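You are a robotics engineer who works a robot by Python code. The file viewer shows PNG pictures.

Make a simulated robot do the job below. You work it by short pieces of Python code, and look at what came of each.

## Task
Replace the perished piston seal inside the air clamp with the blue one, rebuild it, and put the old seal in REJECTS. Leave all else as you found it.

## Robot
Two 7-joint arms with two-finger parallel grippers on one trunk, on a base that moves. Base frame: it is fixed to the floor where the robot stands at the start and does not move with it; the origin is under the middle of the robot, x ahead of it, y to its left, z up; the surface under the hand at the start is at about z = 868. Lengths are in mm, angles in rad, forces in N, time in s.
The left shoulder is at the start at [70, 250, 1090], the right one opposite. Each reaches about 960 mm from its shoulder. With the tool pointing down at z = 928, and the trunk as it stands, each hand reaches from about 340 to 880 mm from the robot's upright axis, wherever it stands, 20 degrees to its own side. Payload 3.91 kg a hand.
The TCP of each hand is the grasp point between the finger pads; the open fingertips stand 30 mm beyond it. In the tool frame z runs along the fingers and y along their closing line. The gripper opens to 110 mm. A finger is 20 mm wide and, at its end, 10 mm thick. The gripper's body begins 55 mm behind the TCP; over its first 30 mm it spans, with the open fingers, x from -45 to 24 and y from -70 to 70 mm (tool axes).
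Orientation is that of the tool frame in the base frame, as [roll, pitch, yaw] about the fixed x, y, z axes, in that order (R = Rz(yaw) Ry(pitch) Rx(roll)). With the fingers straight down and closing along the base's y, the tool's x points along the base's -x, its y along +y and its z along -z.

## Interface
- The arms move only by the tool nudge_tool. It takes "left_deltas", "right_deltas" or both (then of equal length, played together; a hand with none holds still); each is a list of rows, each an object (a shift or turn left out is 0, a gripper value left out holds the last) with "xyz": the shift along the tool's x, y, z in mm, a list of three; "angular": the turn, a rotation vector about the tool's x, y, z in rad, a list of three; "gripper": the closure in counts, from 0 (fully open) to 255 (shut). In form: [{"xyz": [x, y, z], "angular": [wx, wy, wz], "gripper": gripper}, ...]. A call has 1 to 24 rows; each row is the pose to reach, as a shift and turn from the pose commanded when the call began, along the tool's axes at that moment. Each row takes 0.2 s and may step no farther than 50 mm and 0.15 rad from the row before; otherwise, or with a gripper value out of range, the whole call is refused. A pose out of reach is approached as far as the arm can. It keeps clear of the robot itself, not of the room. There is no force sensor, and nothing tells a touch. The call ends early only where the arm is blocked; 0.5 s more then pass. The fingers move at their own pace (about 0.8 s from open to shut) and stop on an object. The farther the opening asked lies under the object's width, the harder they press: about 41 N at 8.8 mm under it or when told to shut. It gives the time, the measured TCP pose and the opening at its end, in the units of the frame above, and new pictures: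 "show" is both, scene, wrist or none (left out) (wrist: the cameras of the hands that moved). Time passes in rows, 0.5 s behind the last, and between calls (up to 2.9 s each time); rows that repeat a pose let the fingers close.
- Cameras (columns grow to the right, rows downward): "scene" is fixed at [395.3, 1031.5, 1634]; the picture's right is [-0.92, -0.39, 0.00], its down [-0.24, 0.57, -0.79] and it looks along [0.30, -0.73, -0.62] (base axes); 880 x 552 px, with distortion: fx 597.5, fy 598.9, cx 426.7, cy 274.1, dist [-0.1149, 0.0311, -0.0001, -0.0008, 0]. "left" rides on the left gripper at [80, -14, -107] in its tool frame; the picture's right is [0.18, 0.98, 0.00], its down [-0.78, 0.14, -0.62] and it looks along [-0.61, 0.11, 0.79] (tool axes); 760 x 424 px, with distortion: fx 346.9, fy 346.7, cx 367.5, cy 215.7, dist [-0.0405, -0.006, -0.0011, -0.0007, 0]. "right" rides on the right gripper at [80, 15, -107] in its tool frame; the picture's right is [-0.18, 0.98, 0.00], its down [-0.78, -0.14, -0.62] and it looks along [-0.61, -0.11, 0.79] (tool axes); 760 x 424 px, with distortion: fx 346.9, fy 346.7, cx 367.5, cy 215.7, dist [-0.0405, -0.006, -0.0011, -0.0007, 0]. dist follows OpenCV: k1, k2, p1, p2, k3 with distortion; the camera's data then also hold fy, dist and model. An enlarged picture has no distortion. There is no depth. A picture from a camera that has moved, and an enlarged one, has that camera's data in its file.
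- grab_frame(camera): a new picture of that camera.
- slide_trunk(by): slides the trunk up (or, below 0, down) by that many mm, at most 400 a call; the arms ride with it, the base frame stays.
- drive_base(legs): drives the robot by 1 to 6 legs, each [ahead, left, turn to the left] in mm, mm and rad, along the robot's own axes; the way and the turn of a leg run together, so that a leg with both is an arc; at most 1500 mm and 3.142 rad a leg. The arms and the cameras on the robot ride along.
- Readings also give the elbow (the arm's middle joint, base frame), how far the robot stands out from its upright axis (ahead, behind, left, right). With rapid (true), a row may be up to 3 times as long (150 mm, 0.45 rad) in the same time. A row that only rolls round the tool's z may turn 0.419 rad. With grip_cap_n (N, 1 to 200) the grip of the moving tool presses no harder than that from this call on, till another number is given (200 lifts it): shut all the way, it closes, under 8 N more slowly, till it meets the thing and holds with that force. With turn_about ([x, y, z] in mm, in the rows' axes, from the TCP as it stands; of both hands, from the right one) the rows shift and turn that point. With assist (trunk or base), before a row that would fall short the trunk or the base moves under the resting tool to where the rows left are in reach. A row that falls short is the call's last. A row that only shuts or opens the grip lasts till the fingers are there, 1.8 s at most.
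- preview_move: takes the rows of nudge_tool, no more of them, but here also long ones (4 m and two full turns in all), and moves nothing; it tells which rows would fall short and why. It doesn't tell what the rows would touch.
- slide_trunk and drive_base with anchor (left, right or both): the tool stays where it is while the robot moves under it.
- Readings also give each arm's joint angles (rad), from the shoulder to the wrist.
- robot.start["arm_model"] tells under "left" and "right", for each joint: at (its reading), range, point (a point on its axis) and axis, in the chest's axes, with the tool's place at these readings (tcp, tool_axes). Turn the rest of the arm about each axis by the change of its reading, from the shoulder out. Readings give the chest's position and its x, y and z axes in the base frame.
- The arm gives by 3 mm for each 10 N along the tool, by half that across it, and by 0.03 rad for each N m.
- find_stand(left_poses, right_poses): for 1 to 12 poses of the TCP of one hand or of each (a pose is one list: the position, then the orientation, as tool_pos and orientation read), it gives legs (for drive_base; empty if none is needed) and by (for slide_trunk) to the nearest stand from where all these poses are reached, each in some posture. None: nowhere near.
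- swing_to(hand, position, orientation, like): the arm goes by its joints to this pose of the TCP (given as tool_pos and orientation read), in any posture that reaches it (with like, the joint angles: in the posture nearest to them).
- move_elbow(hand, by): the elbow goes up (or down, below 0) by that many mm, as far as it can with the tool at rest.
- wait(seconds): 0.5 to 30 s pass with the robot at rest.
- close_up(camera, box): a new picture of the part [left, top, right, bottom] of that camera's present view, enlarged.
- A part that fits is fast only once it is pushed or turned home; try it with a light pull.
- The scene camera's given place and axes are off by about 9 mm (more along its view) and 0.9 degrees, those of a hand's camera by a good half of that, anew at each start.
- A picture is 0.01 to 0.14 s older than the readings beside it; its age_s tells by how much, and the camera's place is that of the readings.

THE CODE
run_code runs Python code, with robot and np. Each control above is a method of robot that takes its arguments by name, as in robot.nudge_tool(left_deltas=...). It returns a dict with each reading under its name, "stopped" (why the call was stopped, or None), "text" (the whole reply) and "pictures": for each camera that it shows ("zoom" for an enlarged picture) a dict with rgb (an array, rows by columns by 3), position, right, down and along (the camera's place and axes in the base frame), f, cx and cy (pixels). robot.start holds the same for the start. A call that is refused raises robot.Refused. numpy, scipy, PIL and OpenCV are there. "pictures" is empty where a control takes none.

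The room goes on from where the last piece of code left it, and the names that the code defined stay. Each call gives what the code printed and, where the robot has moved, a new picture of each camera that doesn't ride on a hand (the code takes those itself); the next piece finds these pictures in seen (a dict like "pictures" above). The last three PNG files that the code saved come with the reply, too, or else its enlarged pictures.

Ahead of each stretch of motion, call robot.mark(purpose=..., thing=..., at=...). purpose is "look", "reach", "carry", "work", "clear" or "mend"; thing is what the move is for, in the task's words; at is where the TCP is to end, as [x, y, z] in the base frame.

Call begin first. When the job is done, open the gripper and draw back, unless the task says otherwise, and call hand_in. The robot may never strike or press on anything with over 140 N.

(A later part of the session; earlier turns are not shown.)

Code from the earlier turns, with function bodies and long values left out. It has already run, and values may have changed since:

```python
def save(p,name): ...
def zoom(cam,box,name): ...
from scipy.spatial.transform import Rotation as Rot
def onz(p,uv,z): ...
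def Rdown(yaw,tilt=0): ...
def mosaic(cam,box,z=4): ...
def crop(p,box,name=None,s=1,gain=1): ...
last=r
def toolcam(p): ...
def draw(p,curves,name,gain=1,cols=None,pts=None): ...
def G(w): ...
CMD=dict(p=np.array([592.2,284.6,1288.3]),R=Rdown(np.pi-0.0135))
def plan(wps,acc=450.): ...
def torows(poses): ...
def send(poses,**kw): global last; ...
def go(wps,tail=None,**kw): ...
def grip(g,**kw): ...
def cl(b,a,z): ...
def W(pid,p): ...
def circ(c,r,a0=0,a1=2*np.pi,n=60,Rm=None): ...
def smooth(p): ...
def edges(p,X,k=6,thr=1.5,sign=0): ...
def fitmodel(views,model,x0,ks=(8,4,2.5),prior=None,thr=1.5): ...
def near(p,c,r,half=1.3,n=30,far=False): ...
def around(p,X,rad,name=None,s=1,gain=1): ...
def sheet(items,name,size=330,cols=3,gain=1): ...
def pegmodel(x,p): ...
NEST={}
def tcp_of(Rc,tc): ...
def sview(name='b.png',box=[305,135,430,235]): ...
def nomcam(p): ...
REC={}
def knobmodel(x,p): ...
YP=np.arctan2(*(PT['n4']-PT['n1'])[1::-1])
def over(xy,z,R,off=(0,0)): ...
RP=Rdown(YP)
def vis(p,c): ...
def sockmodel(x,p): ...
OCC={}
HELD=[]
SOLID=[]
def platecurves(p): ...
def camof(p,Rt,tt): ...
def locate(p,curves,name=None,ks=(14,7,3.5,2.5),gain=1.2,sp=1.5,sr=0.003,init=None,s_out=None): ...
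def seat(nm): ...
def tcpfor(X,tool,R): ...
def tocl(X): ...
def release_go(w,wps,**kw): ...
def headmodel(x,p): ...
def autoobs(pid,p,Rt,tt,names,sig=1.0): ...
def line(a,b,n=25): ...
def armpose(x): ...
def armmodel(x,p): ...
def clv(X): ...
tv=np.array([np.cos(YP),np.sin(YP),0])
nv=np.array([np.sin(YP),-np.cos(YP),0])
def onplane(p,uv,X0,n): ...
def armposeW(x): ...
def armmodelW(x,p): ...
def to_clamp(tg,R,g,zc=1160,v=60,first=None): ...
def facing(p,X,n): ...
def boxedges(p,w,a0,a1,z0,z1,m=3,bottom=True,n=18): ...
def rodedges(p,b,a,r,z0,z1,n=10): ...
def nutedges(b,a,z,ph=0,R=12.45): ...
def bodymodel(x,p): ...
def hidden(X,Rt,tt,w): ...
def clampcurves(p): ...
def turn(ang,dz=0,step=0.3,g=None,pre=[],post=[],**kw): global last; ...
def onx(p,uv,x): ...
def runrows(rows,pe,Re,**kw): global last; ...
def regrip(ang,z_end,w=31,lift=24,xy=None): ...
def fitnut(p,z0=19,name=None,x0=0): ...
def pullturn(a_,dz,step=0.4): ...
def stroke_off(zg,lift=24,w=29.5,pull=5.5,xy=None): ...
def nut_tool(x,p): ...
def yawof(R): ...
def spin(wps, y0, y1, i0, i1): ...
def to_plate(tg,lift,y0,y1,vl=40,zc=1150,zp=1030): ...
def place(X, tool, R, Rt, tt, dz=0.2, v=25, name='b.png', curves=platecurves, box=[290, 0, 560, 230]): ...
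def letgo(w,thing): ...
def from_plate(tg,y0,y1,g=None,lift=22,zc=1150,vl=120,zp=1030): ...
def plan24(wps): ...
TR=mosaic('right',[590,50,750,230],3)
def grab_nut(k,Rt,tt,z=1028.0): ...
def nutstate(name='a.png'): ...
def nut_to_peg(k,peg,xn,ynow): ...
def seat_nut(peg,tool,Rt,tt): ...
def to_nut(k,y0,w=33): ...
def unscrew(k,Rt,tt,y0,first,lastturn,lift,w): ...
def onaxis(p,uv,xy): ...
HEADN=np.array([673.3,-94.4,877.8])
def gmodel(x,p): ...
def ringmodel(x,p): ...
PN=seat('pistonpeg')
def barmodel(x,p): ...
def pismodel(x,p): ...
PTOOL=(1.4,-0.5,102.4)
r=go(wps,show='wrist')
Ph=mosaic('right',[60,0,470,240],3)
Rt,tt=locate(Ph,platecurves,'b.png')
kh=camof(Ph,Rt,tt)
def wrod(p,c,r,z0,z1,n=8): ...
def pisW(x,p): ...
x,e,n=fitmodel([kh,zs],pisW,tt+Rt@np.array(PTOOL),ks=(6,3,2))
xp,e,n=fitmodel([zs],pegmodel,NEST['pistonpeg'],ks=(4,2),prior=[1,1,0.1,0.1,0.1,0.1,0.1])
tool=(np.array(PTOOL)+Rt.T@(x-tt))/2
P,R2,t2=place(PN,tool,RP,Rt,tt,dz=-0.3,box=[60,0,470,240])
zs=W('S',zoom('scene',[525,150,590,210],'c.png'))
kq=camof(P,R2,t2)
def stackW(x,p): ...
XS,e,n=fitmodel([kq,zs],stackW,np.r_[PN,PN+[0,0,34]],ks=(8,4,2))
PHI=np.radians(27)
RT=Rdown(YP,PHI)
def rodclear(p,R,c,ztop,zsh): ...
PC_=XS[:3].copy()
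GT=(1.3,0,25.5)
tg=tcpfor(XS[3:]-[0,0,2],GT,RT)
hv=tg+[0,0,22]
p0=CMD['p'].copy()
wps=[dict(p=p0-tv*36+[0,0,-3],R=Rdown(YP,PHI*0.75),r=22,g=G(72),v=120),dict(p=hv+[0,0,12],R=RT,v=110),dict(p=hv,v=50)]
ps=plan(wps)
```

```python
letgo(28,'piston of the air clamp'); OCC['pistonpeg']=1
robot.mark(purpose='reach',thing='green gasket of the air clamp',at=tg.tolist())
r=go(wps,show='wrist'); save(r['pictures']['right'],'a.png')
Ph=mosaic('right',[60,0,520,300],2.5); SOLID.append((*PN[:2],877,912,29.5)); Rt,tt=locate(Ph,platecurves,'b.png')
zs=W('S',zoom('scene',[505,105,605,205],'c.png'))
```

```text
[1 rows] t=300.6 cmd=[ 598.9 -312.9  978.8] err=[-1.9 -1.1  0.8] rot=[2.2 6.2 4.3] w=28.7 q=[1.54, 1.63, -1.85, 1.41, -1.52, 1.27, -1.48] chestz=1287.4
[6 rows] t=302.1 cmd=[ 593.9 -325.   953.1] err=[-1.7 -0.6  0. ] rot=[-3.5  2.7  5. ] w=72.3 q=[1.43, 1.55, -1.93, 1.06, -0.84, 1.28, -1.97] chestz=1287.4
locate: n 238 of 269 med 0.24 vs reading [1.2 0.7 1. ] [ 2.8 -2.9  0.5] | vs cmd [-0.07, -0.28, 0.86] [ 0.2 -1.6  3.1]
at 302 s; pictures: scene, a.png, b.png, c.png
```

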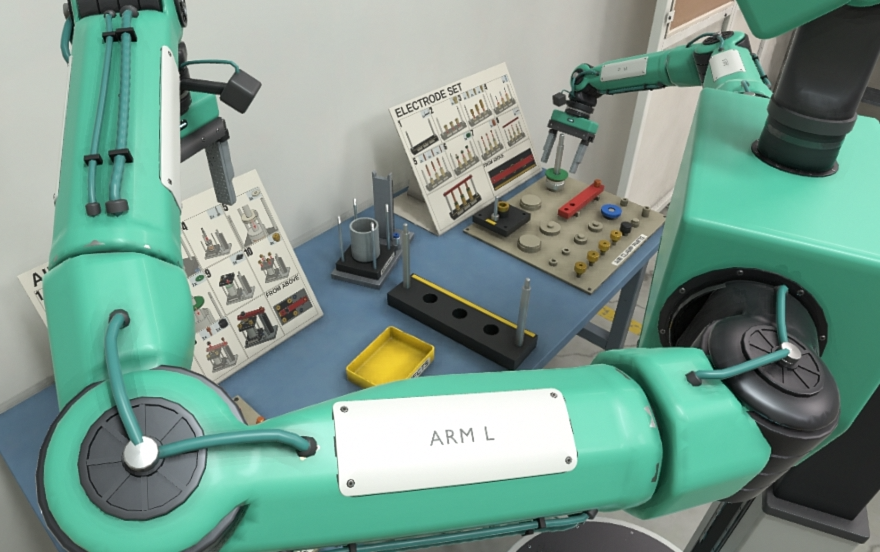

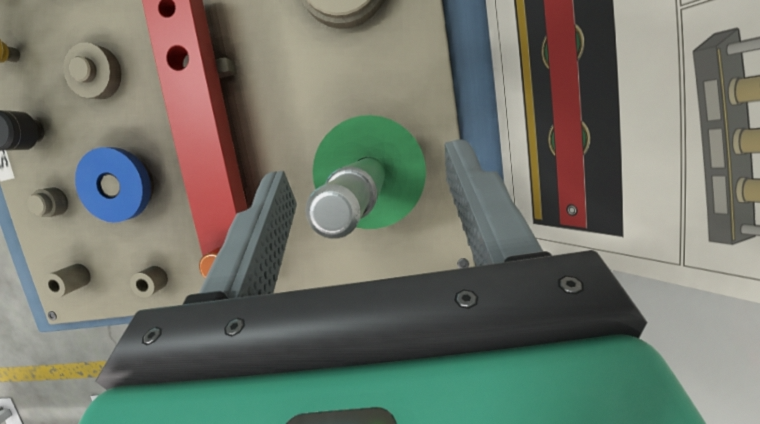

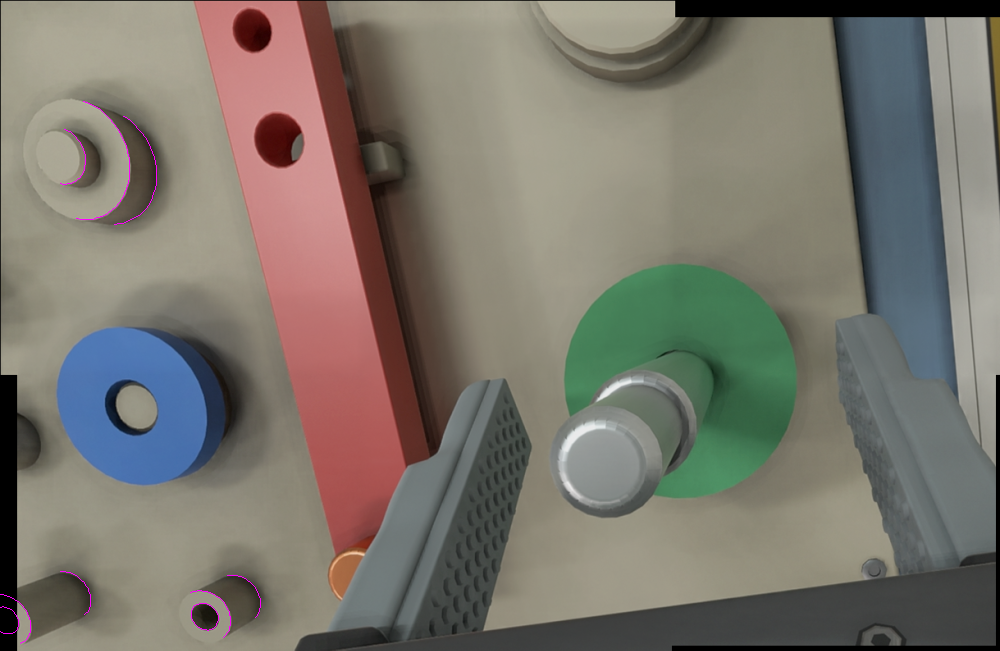

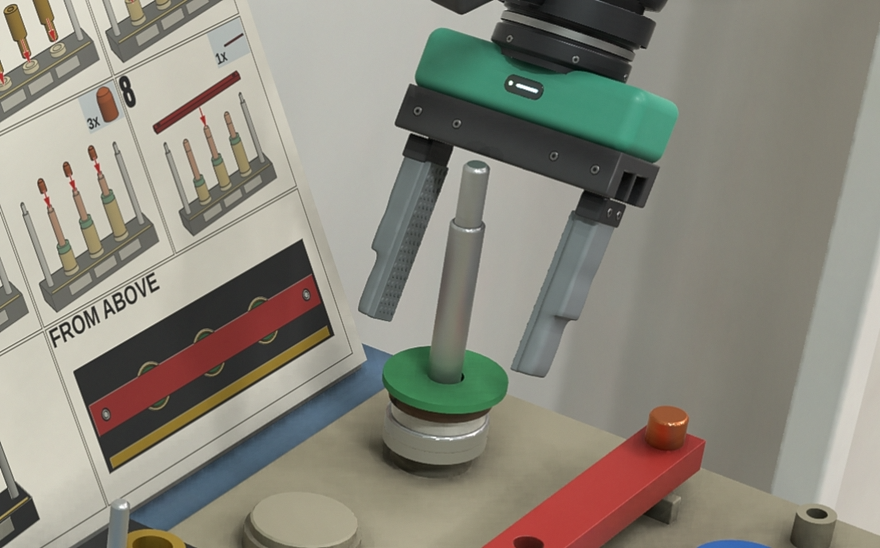

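```python
Pz=mosaic('right',[295,100,440,250],4); kz=camof(Pz,Rt,tt); zs['cam']='scene'
def gW(x,p): return [near(p,x[:3],29,1.4),near(p,x[:3],29,0.9,far=True),near(p,x[:3]-[0,0,4],29,1.3)] if p['cam']=='scene' else [circ(x[:3],29,n=80)]
xg,e,n=fitmodel([kz],gW,XS[3:],ks=(14,6,2.5)); print('gasket (hand)',xg-PN,e,n)
xg2,e,n=fitmodel([kz,zs],gW,xg,ks=(5,2.5)); print('gasket (both)',xg2-PN,e,n)
def rodW(x,p): return [circ(x[:3],6,n=50)]
xr,e,n=fitmodel([kz],rodW,[PC_[0],PC_[1],PC_[2]+137.6],ks=(16,8,3)); print('rod top',xr-PN,e,n)
draw(kz,gW(xg2,kz)+rodW(xr,kz),'a.png')
RODXY=xr[:2].copy()
```

```text
gasket (hand) [-0.4 -0.3 33.3] 0.22150735719100154 67
gasket (both) [-0.4 -0.4 33.3] 0.23880505810149782 147
rod top [ -0.7  -1.5 132.1] 1.070548442519433 37
at 302 s; pictures: a.png
```

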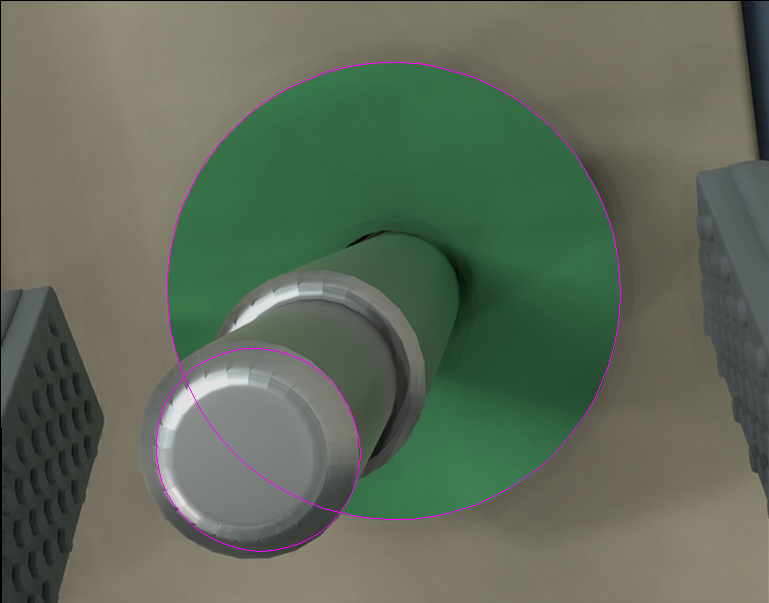

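```python
xr,e,n=fitmodel([kz],rodW,onz(kz,(250,450),PN[2]+136.5),ks=(8,4,2.5)); print('rod top',xr-PN,e,n); RODXY=xr[:2].copy(); RODTOP=xr.copy()
c=np.r_[(xg2[:2]+RODXY)/2,xg2[2]-2]
tg=CMD['p']+(c-(tt+Rt@np.array(GT)))
r=go([dict(p=tg+[0,0,9],v=50,r=4),dict(p=tg,v=30)],tail=255)
Pg=mosaic('right',[290,110,450,270],3); kt=toolcam(Pg); UP=np.array([np.sin(PHI),0,-np.cos(PHI)])
def ringtool(R_out,R_in=None,th=None):
    def m(x,p):
        Rm=Rot.from_rotvec([0,-PHI+x[3],0]).as_matrix()
        C=[circ(x[:3],R_out,-1.05,1.05,30,Rm),circ(x[:3],R_out,np.pi-0.75,np.pi+1.05,30,Rm)]
        if R_in: C.append(circ(x[:3],R_in,n=40,Rm=Rm))
        return C
    return m
mg=ringtool(29); xgt,e,n=fitmodel([kt],mg,np.r_[np.array(GT)+2*UP,0],ks=(12,6,2.5),prior=[3,0.3,3,0.01]); print('gasket top in tool',np.round(xgt,2).tolist(),e,n); draw(kt,mg(xgt,kt),'a.png')
assert 55<r['right_width']<59
s1=zoom('scene',[525,140,590,200],'b.png')
```

```text
rod top [  0.3  -0.8 137.8] 0.24578395710827147 50
[5 rows] t=304.2 cmd=[ 593.9 -324.6  930.5] err=[-0.5 -1.2 -0.6] rot=[0.2 4.3 3.4] w=56.7 q=[1.37, 1.51, -1.95, 1.02, -0.77, 1.25, -2.02] chestz=1287.4
gasket top in tool [2.03, -0.12, 23.59, -0.0] 0.21405862789588584 59
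at 304 s; pictures: scene, a.png, b.png
```

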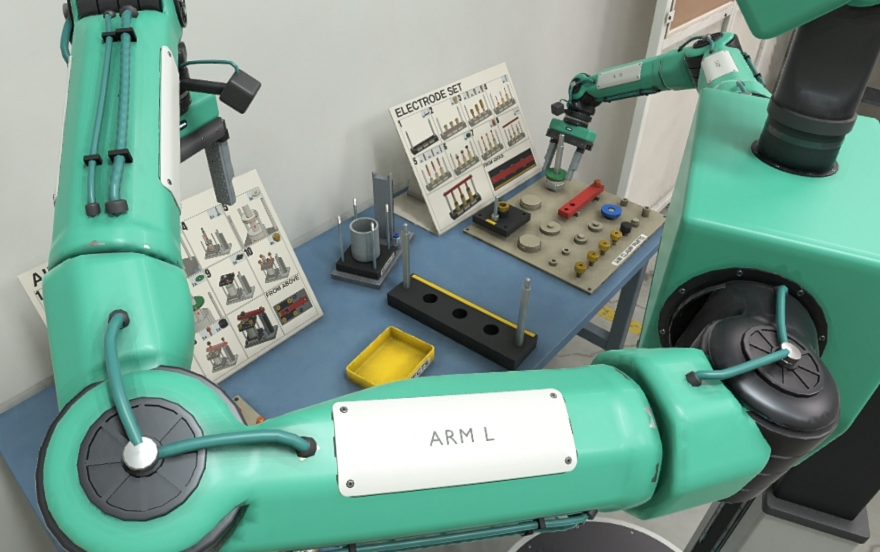

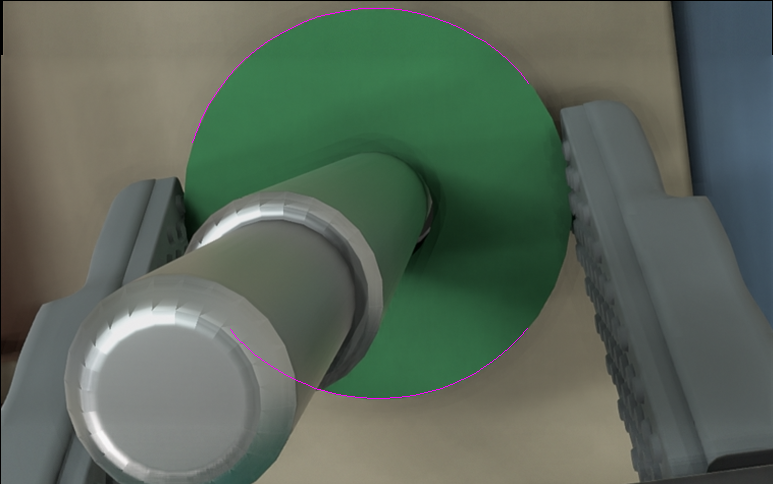

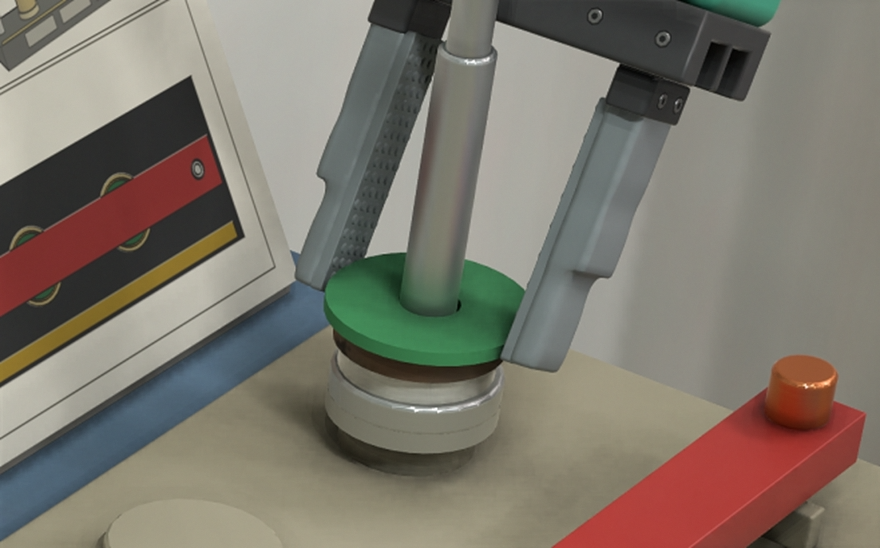

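```python
GN=seat('greenpeg'); gb=xgt[:3]-4*UP
robot.mark(purpose='carry',thing='green gasket of the air clamp',at=tcpfor(GN,gb,RT).tolist())
r=go([dict(p=CMD['p']+[0,0,45],v=45)])
Pg=mosaic('right',[290,110,450,270],3); crop(Pg,[0,0,9999,9999],'a.png'); s1=zoom('scene',[515,130,600,200],'b.png')
```

```text
[6 rows] t=305.7 cmd=[ 593.9 -324.6  975.5] err=[ 1.4 -0.9  1.2] rot=[-1.7  4.9  3.4] w=56.7 q=[1.44, 1.57, -1.87, 1.08, -0.89, 1.34, -1.93] chestz=1287.4
at 306 s; pictures: scene, a.png, b.png
```

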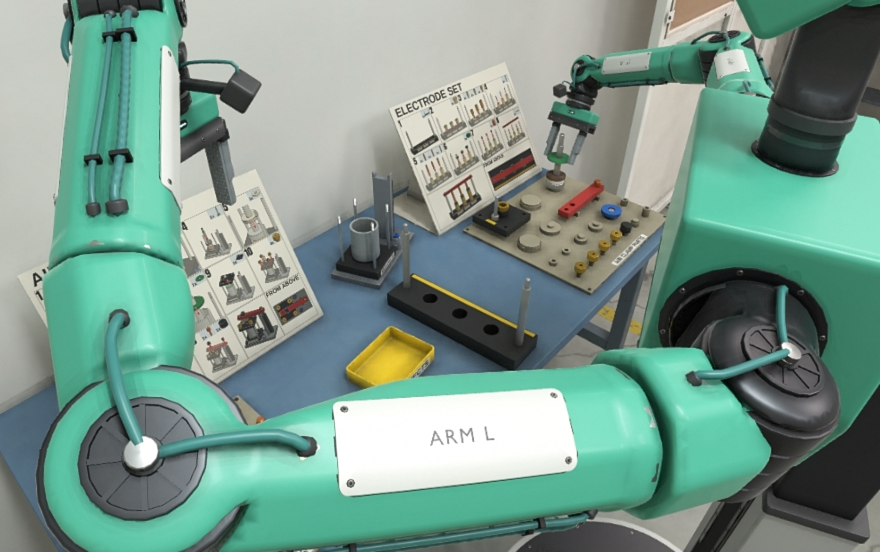

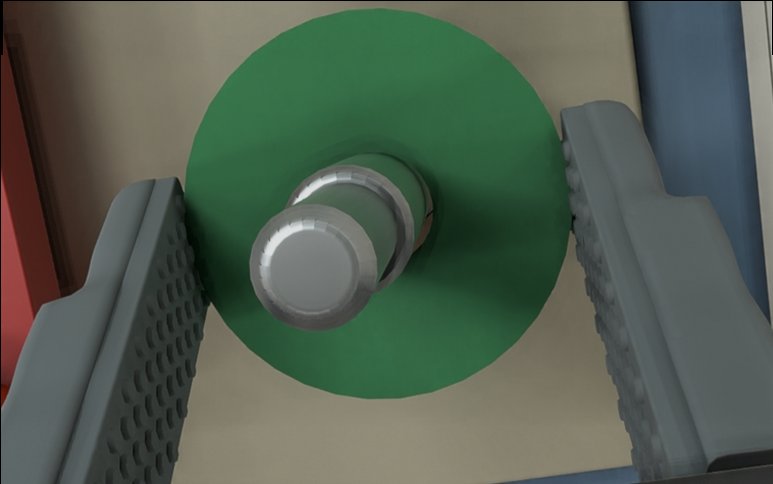

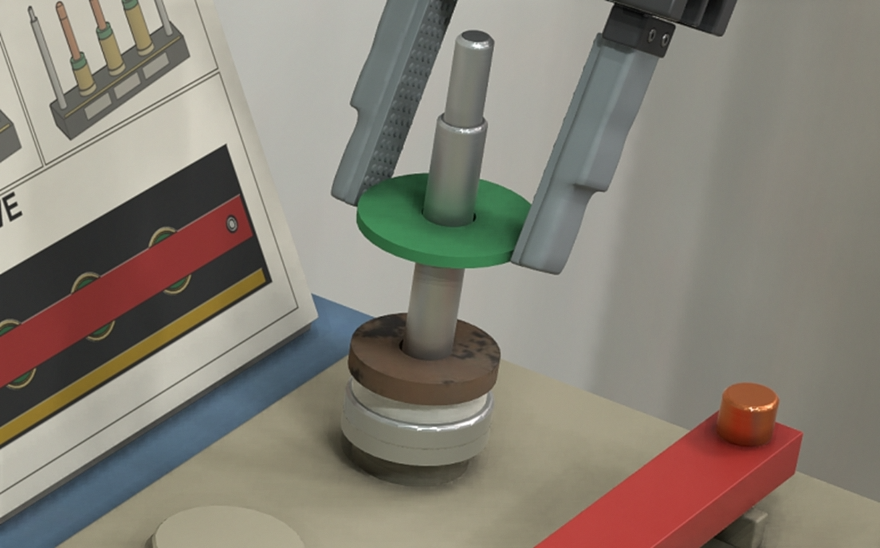

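```python
p0=CMD['p'].copy(); tg=tcpfor(GN+[0,0,24],gb,RT)+[0.8,1.0,-1.2]
wps=[dict(p=[p0[0],p0[1],1018],v=70),dict(p=[p0[0],p0[1],1048],v=110),dict(p=[p0[0],p0[1],1085],r=28,v=160),dict(p=[tg[0],tg[1],1040],r=60),dict(p=tg+[0,0,20]),dict(p=tg,v=60)]
r=go(wps,show='wrist'); save(r['pictures']['right'],'a.png')
HELD[:]=[('box',(-30,-30,8),(32,30,42))]
SOLID[:]=[s_ for s_ in SOLID if s_[4]!=62]; SOLID+= [(*(HEADN[:2]+tv[:2]*dt+nv[:2]*dn),877,897,26) for dt in(-26,0,26) for dn in(-26,0,26)]
Ph=mosaic('right',[130,0,480,280],3); Rt,tt=locate(Ph,platecurves,'b.png')
mg=ringtool(29,9.0); kt=toolcam(Ph); xgt,e,n=fitmodel([kt],mg,xgt,ks=(6,2.5),prior=[3,0.3,3,0.01]); print('gasket top in tool',np.round(xgt,2).tolist(),e,n); gb=xgt[:3]-4*UP; print(tt+Rt@gb-GN)
```

```text
[15 rows] t=309.1 cmd=[ 560.8 -131.2  924.7] err=[-1.5  0.  -0.9] rot=[-1.4  2.9  2.5] w=56.7 q=[1.51, 1.74, -2.04, 1.77, -1.13, 0.95, -1.5] chestz=1286.7
locate: n 211 of 220 med 0.25 vs reading [1.3 0.5 1.2] [-0.6 -0.3 -0.2] | vs cmd [0.45, -0.59, 0.24] [-1.   0.2  0.7]
gasket top in tool [1.91, -0.09, 23.72, 0.0] 0.3182043966926945 100
[ 1.2  0.3 22.9]
at 309 s; pictures: scene, a.png, b.png
```

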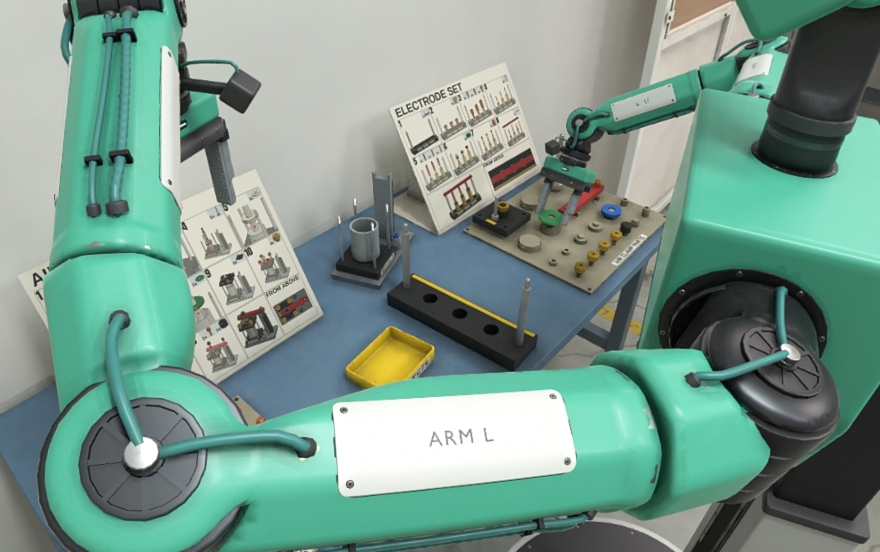

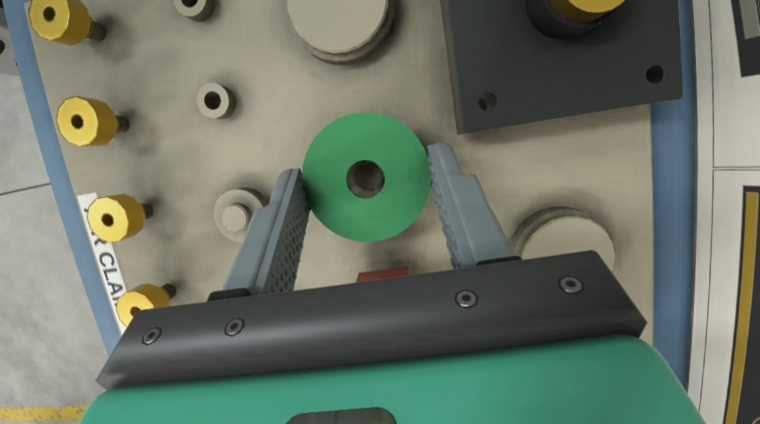

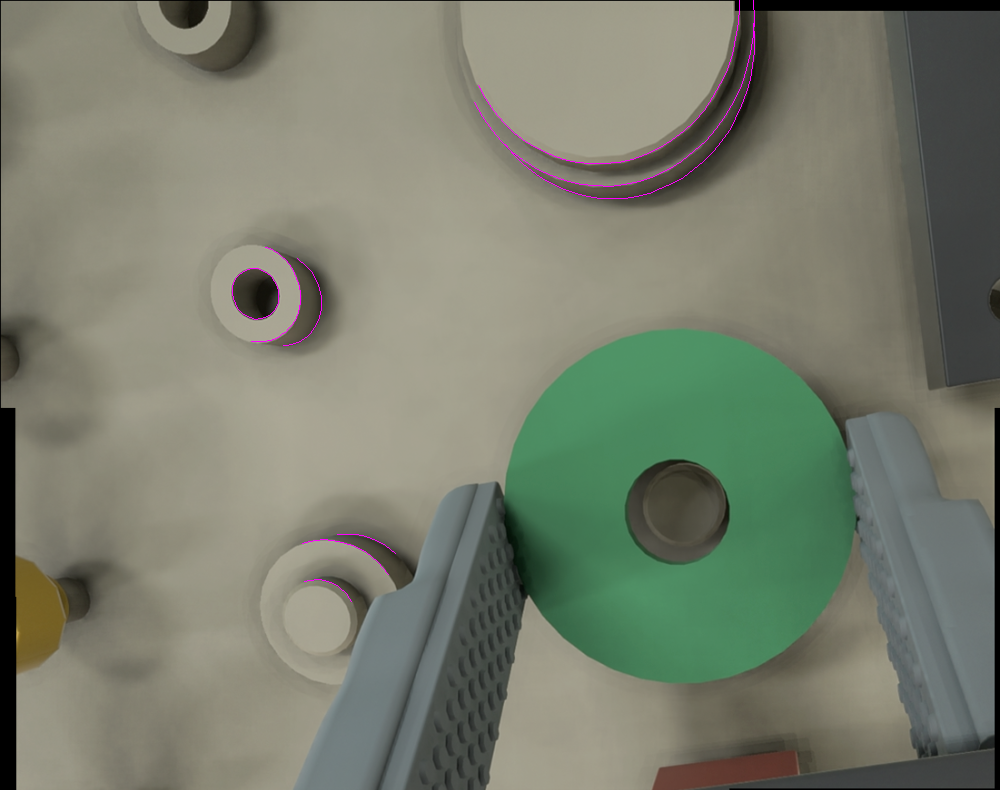

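```python
P,R2,t2=place(GN,gb,RT,Rt,tt,dz=0.3,v=20,box=[130,0,480,280])
e=t2+R2@gb-GN; assert abs(e[2])<1.6
REC['gasket']=dict(p=CMD['p'].copy(),loc=(R2,t2)); OCC['greenpeg']=1; SOLID.append((*GN[:2],877,882.5,29.5))
letgo(66,'green gasket of the air clamp')
ST_=(1.5,0,25.1); sc=np.array([RODXY[0],RODXY[1],PN[2]-0.7+26]); tg=tcpfor(sc,ST_,RT); hv=tg+[0,0,24]; p0=CMD['p'].copy()
robot.mark(purpose='reach',thing='perished piston seal',at=tg.tolist())
wps=[dict(p=p0+[0,0,20],v=100),dict(p=[p0[0],p0[1],1075],r=55),dict(p=[hv[0],hv[1],1090],r=30,g=G(60)),dict(p=hv+[0,0,20],v=150),dict(p=hv,v=60)]
ps=plan(wps); print(min(rodclear(p_,R_,np.r_[RODXY,877.3],1016.6,990)[0] for p_,R_,g_ in ps), [p_[2].round() for p_,_,_ in ps if np.linalg.norm(p_[:2]-hv[:2])<70])
r=send(ps,show='wrist'); save(r['pictures']['right'],'a.png')
Ph=mosaic('right',[60,0,520,300],2.5); Rt,tt=locate(Ph,platecurves)
Pz=mosaic('right',[295,100,440,250],4); kz=camof(Pz,Rt,tt); zs=W('S',zoom('scene',[515,130,600,235],'c.png')); zs['cam']='scene'
def sW(x,p): return [near(p,x[:3],x[3],1.4),near(p,x[:3]-[0,0,8],x[3],1.3)] if p['cam']=='scene' else [circ(x[:3],x[3],n=80)]
xs,e,n=fitmodel([kz,zs],sW,np.r_[sc+[0,0,4],24.3],ks=(12,6,2.5),prior=[2,2,1,0.5]); print('seal top',xs[:3]-PN,xs[3],e,n); draw(kz,sW(xs,kz),'b.png')
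xr,e,n=fitmodel([kz],rodW,RODTOP,ks=(16,8,4,2.5)); print('rod top',xr-PN,e,n)
```

```text
[5 rows] t=310.5 cmd=[ 559.6 -131.5  902.1] err=[-1.3 -0.3  1. ] rot=[-1.4  2.9  4.5] w=56.7 q=[1.48, 1.71, -2.08, 1.75, -1.1, 0.88, -1.54] chestz=1286.7
locate: n 150 of 150 med 0.24 vs reading [0.8 0.8 0.1] [-0.6 -0.  -2.1] | vs cmd [-0.41, -0.2, 1.41] [-1.4  0.2  0.9]
part vs seat [-0.86, 0.38, 1.46]
[1 rows] t=311.0 cmd=[ 559.6 -131.5  902.1] err=[-1.7 -0.7  0.8] rot=[0.2 1.4 5. ] w=65.8 q=[1.48, 1.71, -2.08, 1.74, -1.1, 0.88, -1.54] chestz=1286.7
10.3 [np.float64(1085.0), np.float64(1088.0), np.float64(1071.0), np.float64(1042.0), np.float64(1014.0), np.float64(986.0), np.float64(968.0), np.float64(956.0), np.float64(949.0)]
[16 rows] t=314.7 cmd=[ 594.2 -325.1  949. ] err=[-0.8 -1.7  0.3] rot=[-3.5 -0.3  3.6] w=59.6 q=[1.43, 1.54, -1.96, 1.04, -0.81, 1.27, -1.99] chestz=1288.4
locate: n 208 of 268 med 0.24 vs reading [-0.1  0.3 -0.1] [ 2.8 -2.9  1.7] | vs cmd [-0.79, -1.27, 0.24] [ 0.6 -5.2  2.9]
seal top [ 1.2 -0.8 29.5] 24.298279751531673 0.2652247772893966 131
rod top [  0.3  -0.6 138.2] 0.22790248635633992 50
at 315 s; pictures: scene, a.png, c.png, b.png
```

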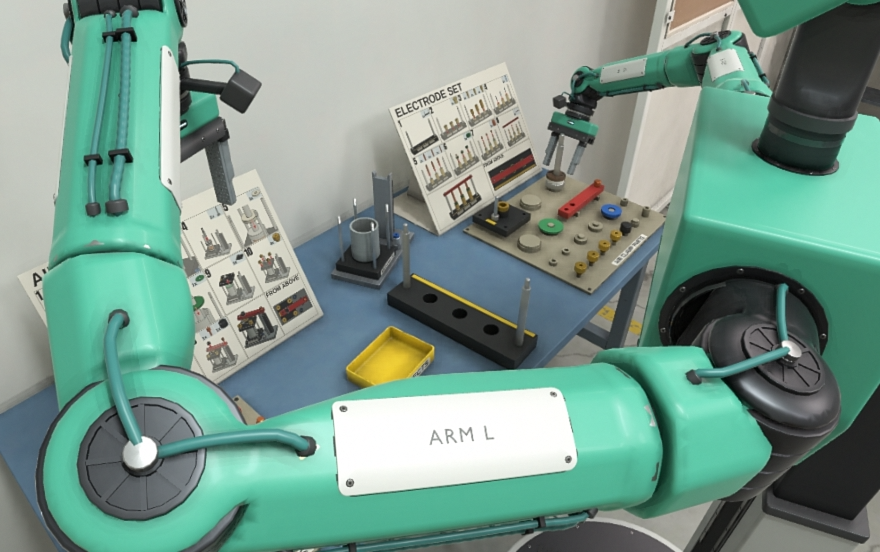

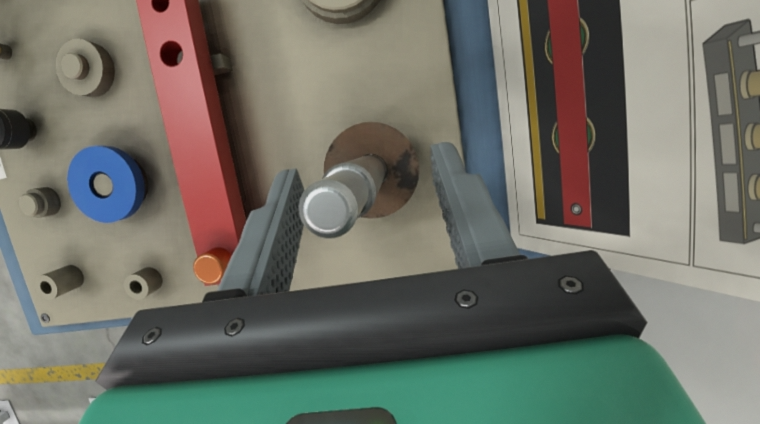

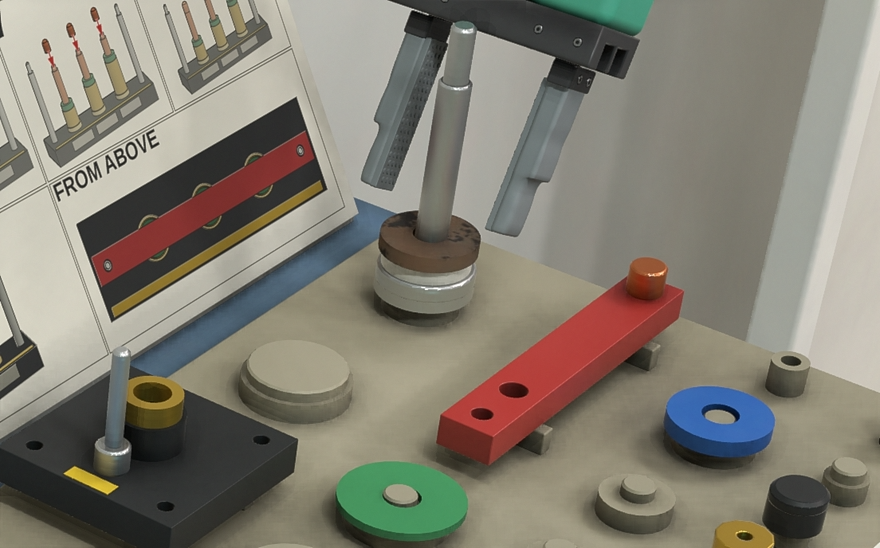

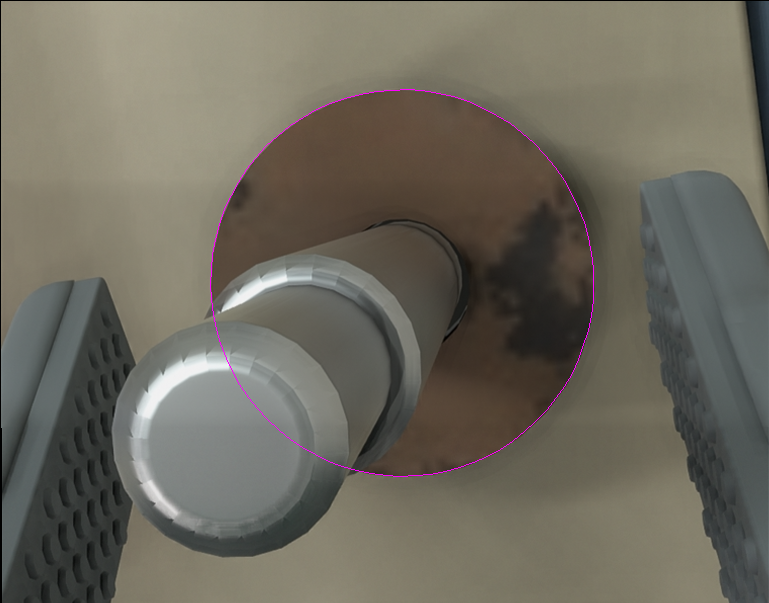

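```python
RODXY=(RODXY+xr[:2])/2; RODTOP=(RODTOP+xr)/2
c=np.r_[0.3*xs[:2]+0.7*RODXY,xs[2]-4]
tg=CMD['p']+(c-(tt+Rt@np.array(ST_)))
r=go([dict(p=tg+[0,0,9],v=50,r=4),dict(p=tg,v=30)],tail=255)
assert 46<r['right_width']<50
Pg=mosaic('right',[290,110,450,270],3); kt=toolcam(Pg)
ms=ringtool(24.3); xst,e,n=fitmodel([kt],ms,np.r_[np.array(ST_)+4*UP,0],ks=(12,6,2.5),prior=[3,0.3,3,0.01]); print('seal top in tool',np.round(xst,2).tolist(),e,n)
Ph=mosaic('right',[60,0,520,300],2.5); Rs,ts=locate(Ph,platecurves); print('seal top',ts+Rs@xst[:3]-PN); REC['seal']=dict(p=CMD['p'].copy(),loc=(Rs,ts),x=xst.copy(),pic=Pg)
s0=zoom('scene',[525,140,590,200],'b.png')
robot.mark(purpose='carry',thing='perished piston seal',at=[715,420,900])
r=go([dict(p=CMD['p']+[0,0,8],v=20),dict(p=CMD['p']+[0,0,40],v=45)])
s1=zoom('scene',[525,140,590,200],'c.png'); crop(TR,[0,0,9999,9999],'a.png')
```

```text
[5 rows] t=316.9 cmd=[ 595.2 -323.8  924.9] err=[-1.4 -0.1  0.2] rot=[0.5 2.3 0.5] w=47.5 q=[1.37, 1.5, -1.98, 1.01, -0.75, 1.23, -2.04] chestz=1288.4
seal top in tool [2.82, -0.12, 21.65, -0.0] 0.22617454994004038 51
Traceback (most recent call last):
  File "code91", line 8, in <module>
    Ph=mosaic('right',[60,0,520,300],2.5); Rs,ts=locate(Ph,platecurves); print('seal top',ts+Rs@xst[:3]-PN); REC['seal']=dict(p=CMD['p'].copy(),loc=(Rs,ts),x=xst.copy(),pic=Pg)
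                                                 ~~~~~~^^^^^^^^^^^^^^^^
  File "code30", line 28, in locate
    C=curves(camof(p,R0,t0)); x=np.zeros(6) if init is None else np.array(init,float); Xall=np.concatenate(C)
                                                                                            ~~~~~~~~~~~~~~^^^
ValueError: need at least one array to concatenate
at 317 s; pictures: scene, 630_zoom.png, 631_zoom.png, 632_zoom.png
```

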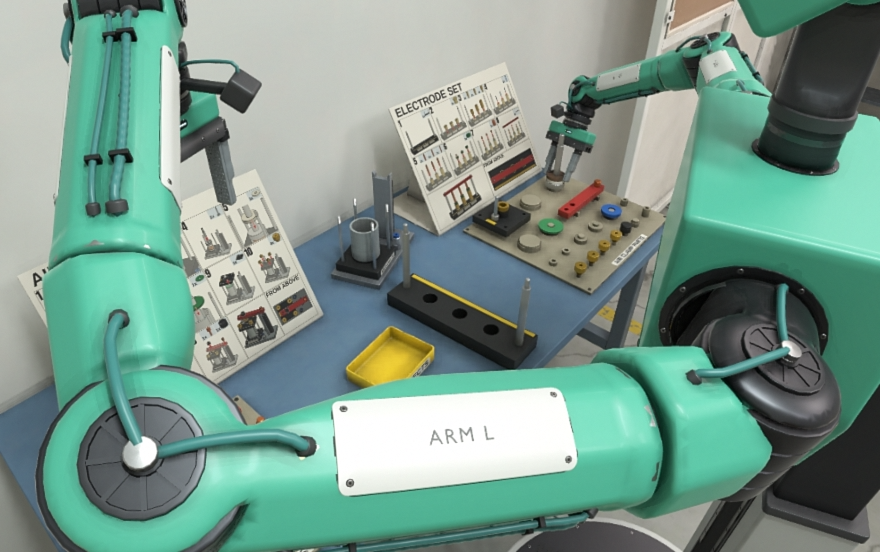

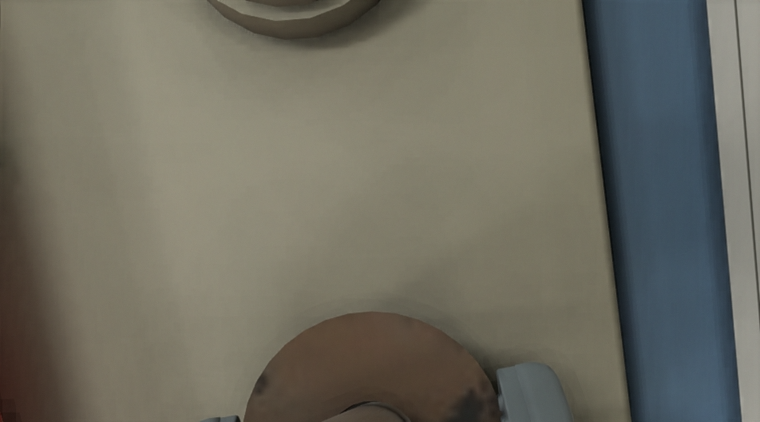

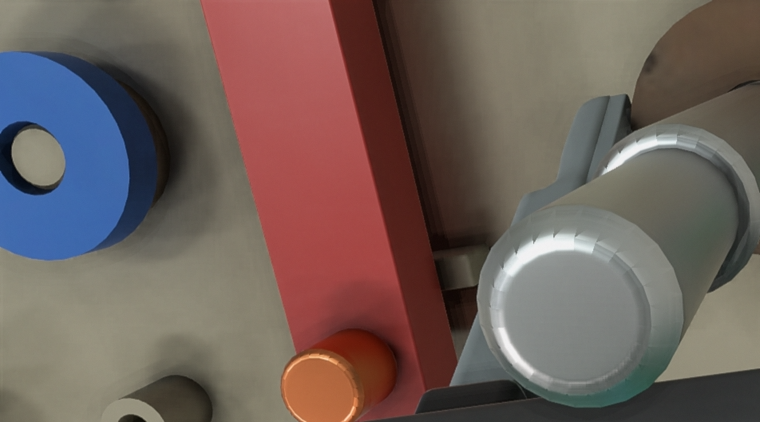

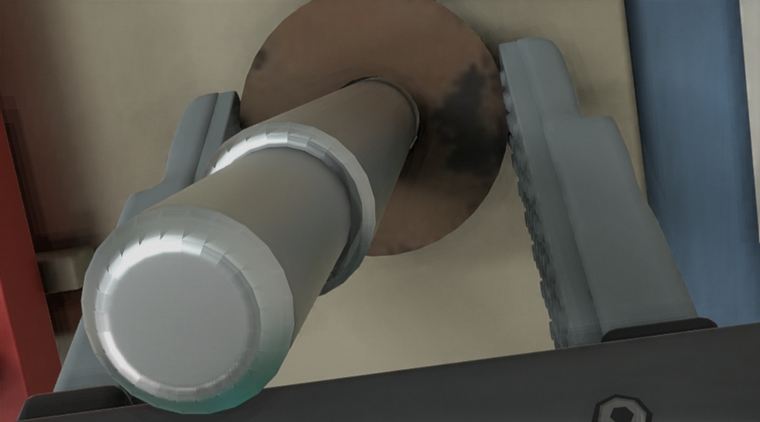

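```python
REC['seal']=dict(p=CMD['p'].copy(),x=xst.copy(),pic=Pg,read=last['right_tool_pos'])
s0=zoom('scene',[525,140,590,200],'b.png')
robot.mark(purpose='carry',thing='perished piston seal',at=[715,420,900])
r=go([dict(p=CMD['p']+[0,0,8],v=20),dict(p=CMD['p']+[0,0,40],v=45)])
s1=zoom('scene',[525,140,590,200],'c.png'); crop(TR,[0,0,9999,9999],'a.png')
```

```text
[6 rows] t=318.5 cmd=[ 595.2 -323.8  964.9] err=[-0.3 -2.1  2.3] rot=[0.5 2.3 0.5] w=47.5 q=[1.44, 1.56, -1.9, 1.07, -0.86, 1.31, -1.95] chestz=1288.4
at 319 s; pictures: scene, b.png, c.png, a.png
```

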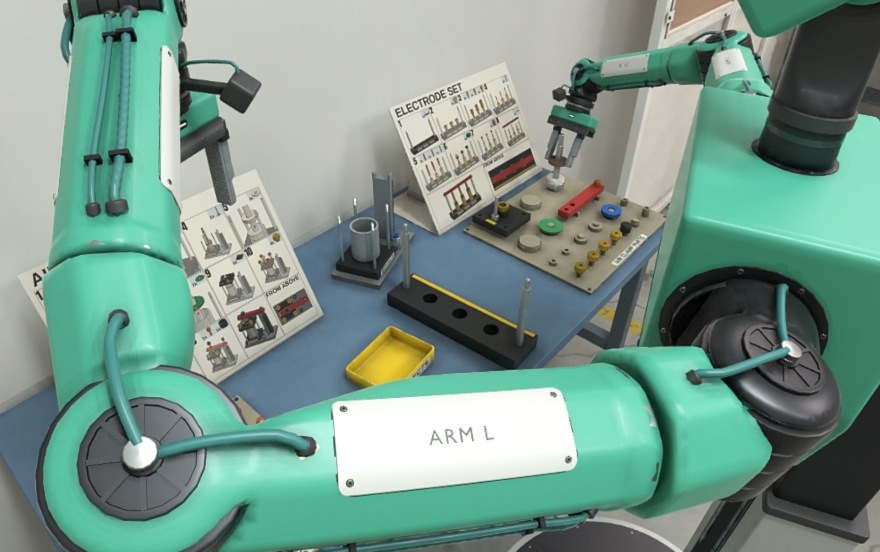

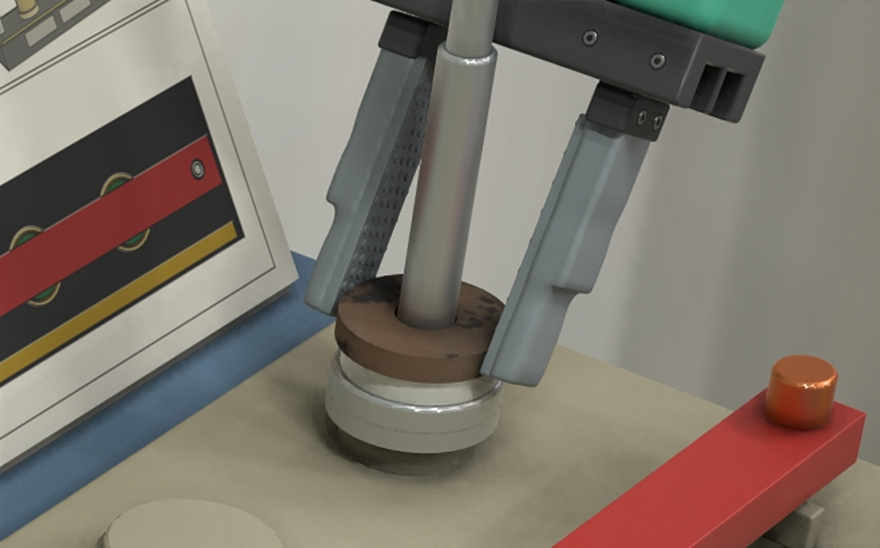

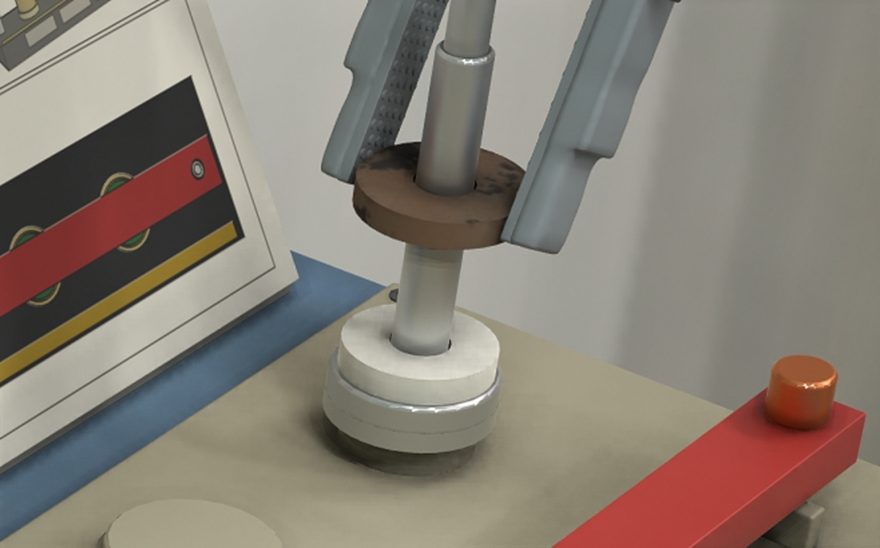

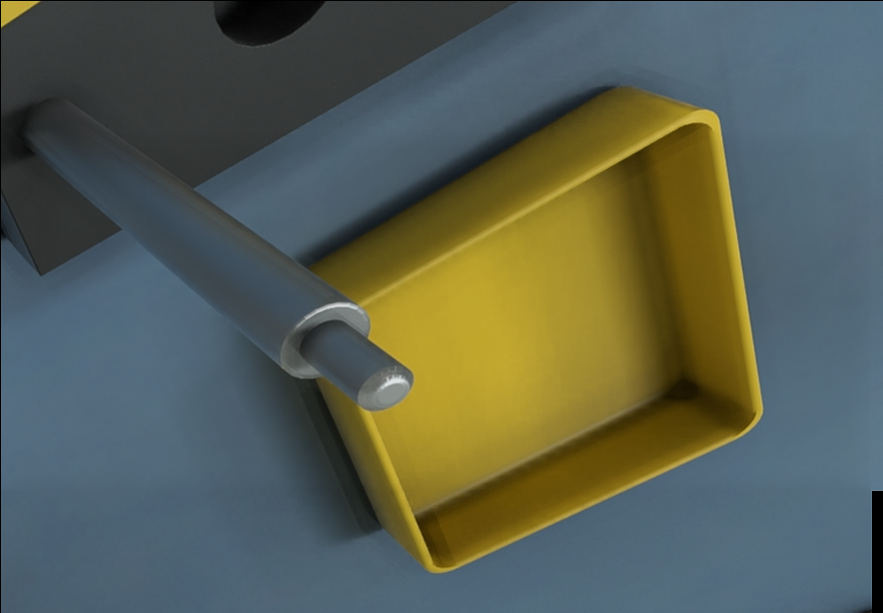

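```python
WN=seat('whitepeg'); sb=xst[:3]-8*UP; p0=CMD['p'].copy(); tg=tcpfor(WN+[0,0,24],sb,RT)+[0.3,0.7,-0.6]
robot.mark(purpose='carry',thing='perished piston seal',at=tcpfor(WN,sb,RT).tolist())
wps=[dict(p=[p0[0],p0[1],1018],v=65),dict(p=[p0[0],p0[1],1050],v=110),dict(p=[p0[0],p0[1],1088],r=28,v=160),dict(p=[tg[0],tg[1],1045],r=60),dict(p=tg+[0,0,20]),dict(p=tg,v=60)]
r=go(wps,show='wrist'); save(r['pictures']['right'],'a.png')
HELD[:]=[('box',(-24,-25,8),(28,25,42))]
Ph=mosaic('right',[150,0,480,280],3); Rt,tt=locate(Ph,platecurves,'b.png')
ms=ringtool(24.3,8.6); kt=toolcam(Ph); xst,e,n=fitmodel([kt],ms,xst,ks=(6,2.5),prior=[3,0.3,3,0.01]); print('seal top in tool',np.round(xst,2).tolist(),e,n); sb=xst[:3]-8*UP; print(tt+Rt@sb-WN)
s1=zoom('scene',[525,140,590,200],'c.png')
```

```text
[16 rows] t=322.1 cmd=[ 464.  -180.4  927.3] err=[-1.2 -2.   2.7] rot=[1.5 1.9 3.5] w=47.5 q=[1.65, 1.99, -2.13, 1.77, -1.18, 1.1, -1.68] chestz=1290.1
locate: n 89 of 90 med 0.24 vs reading [ 0.7  0.7 -0.1] [ 0.  -0.5 -0.1] | vs cmd [-0.07, -1.84, 2.06] [2.1 0.7 1.2]
seal top in tool [2.75, -0.15, 21.77, -0.0] 0.24150228855231687 102
[ 0.2 -1.1 25.3]
at 322 s; pictures: scene, a.png, b.png, c.png
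```

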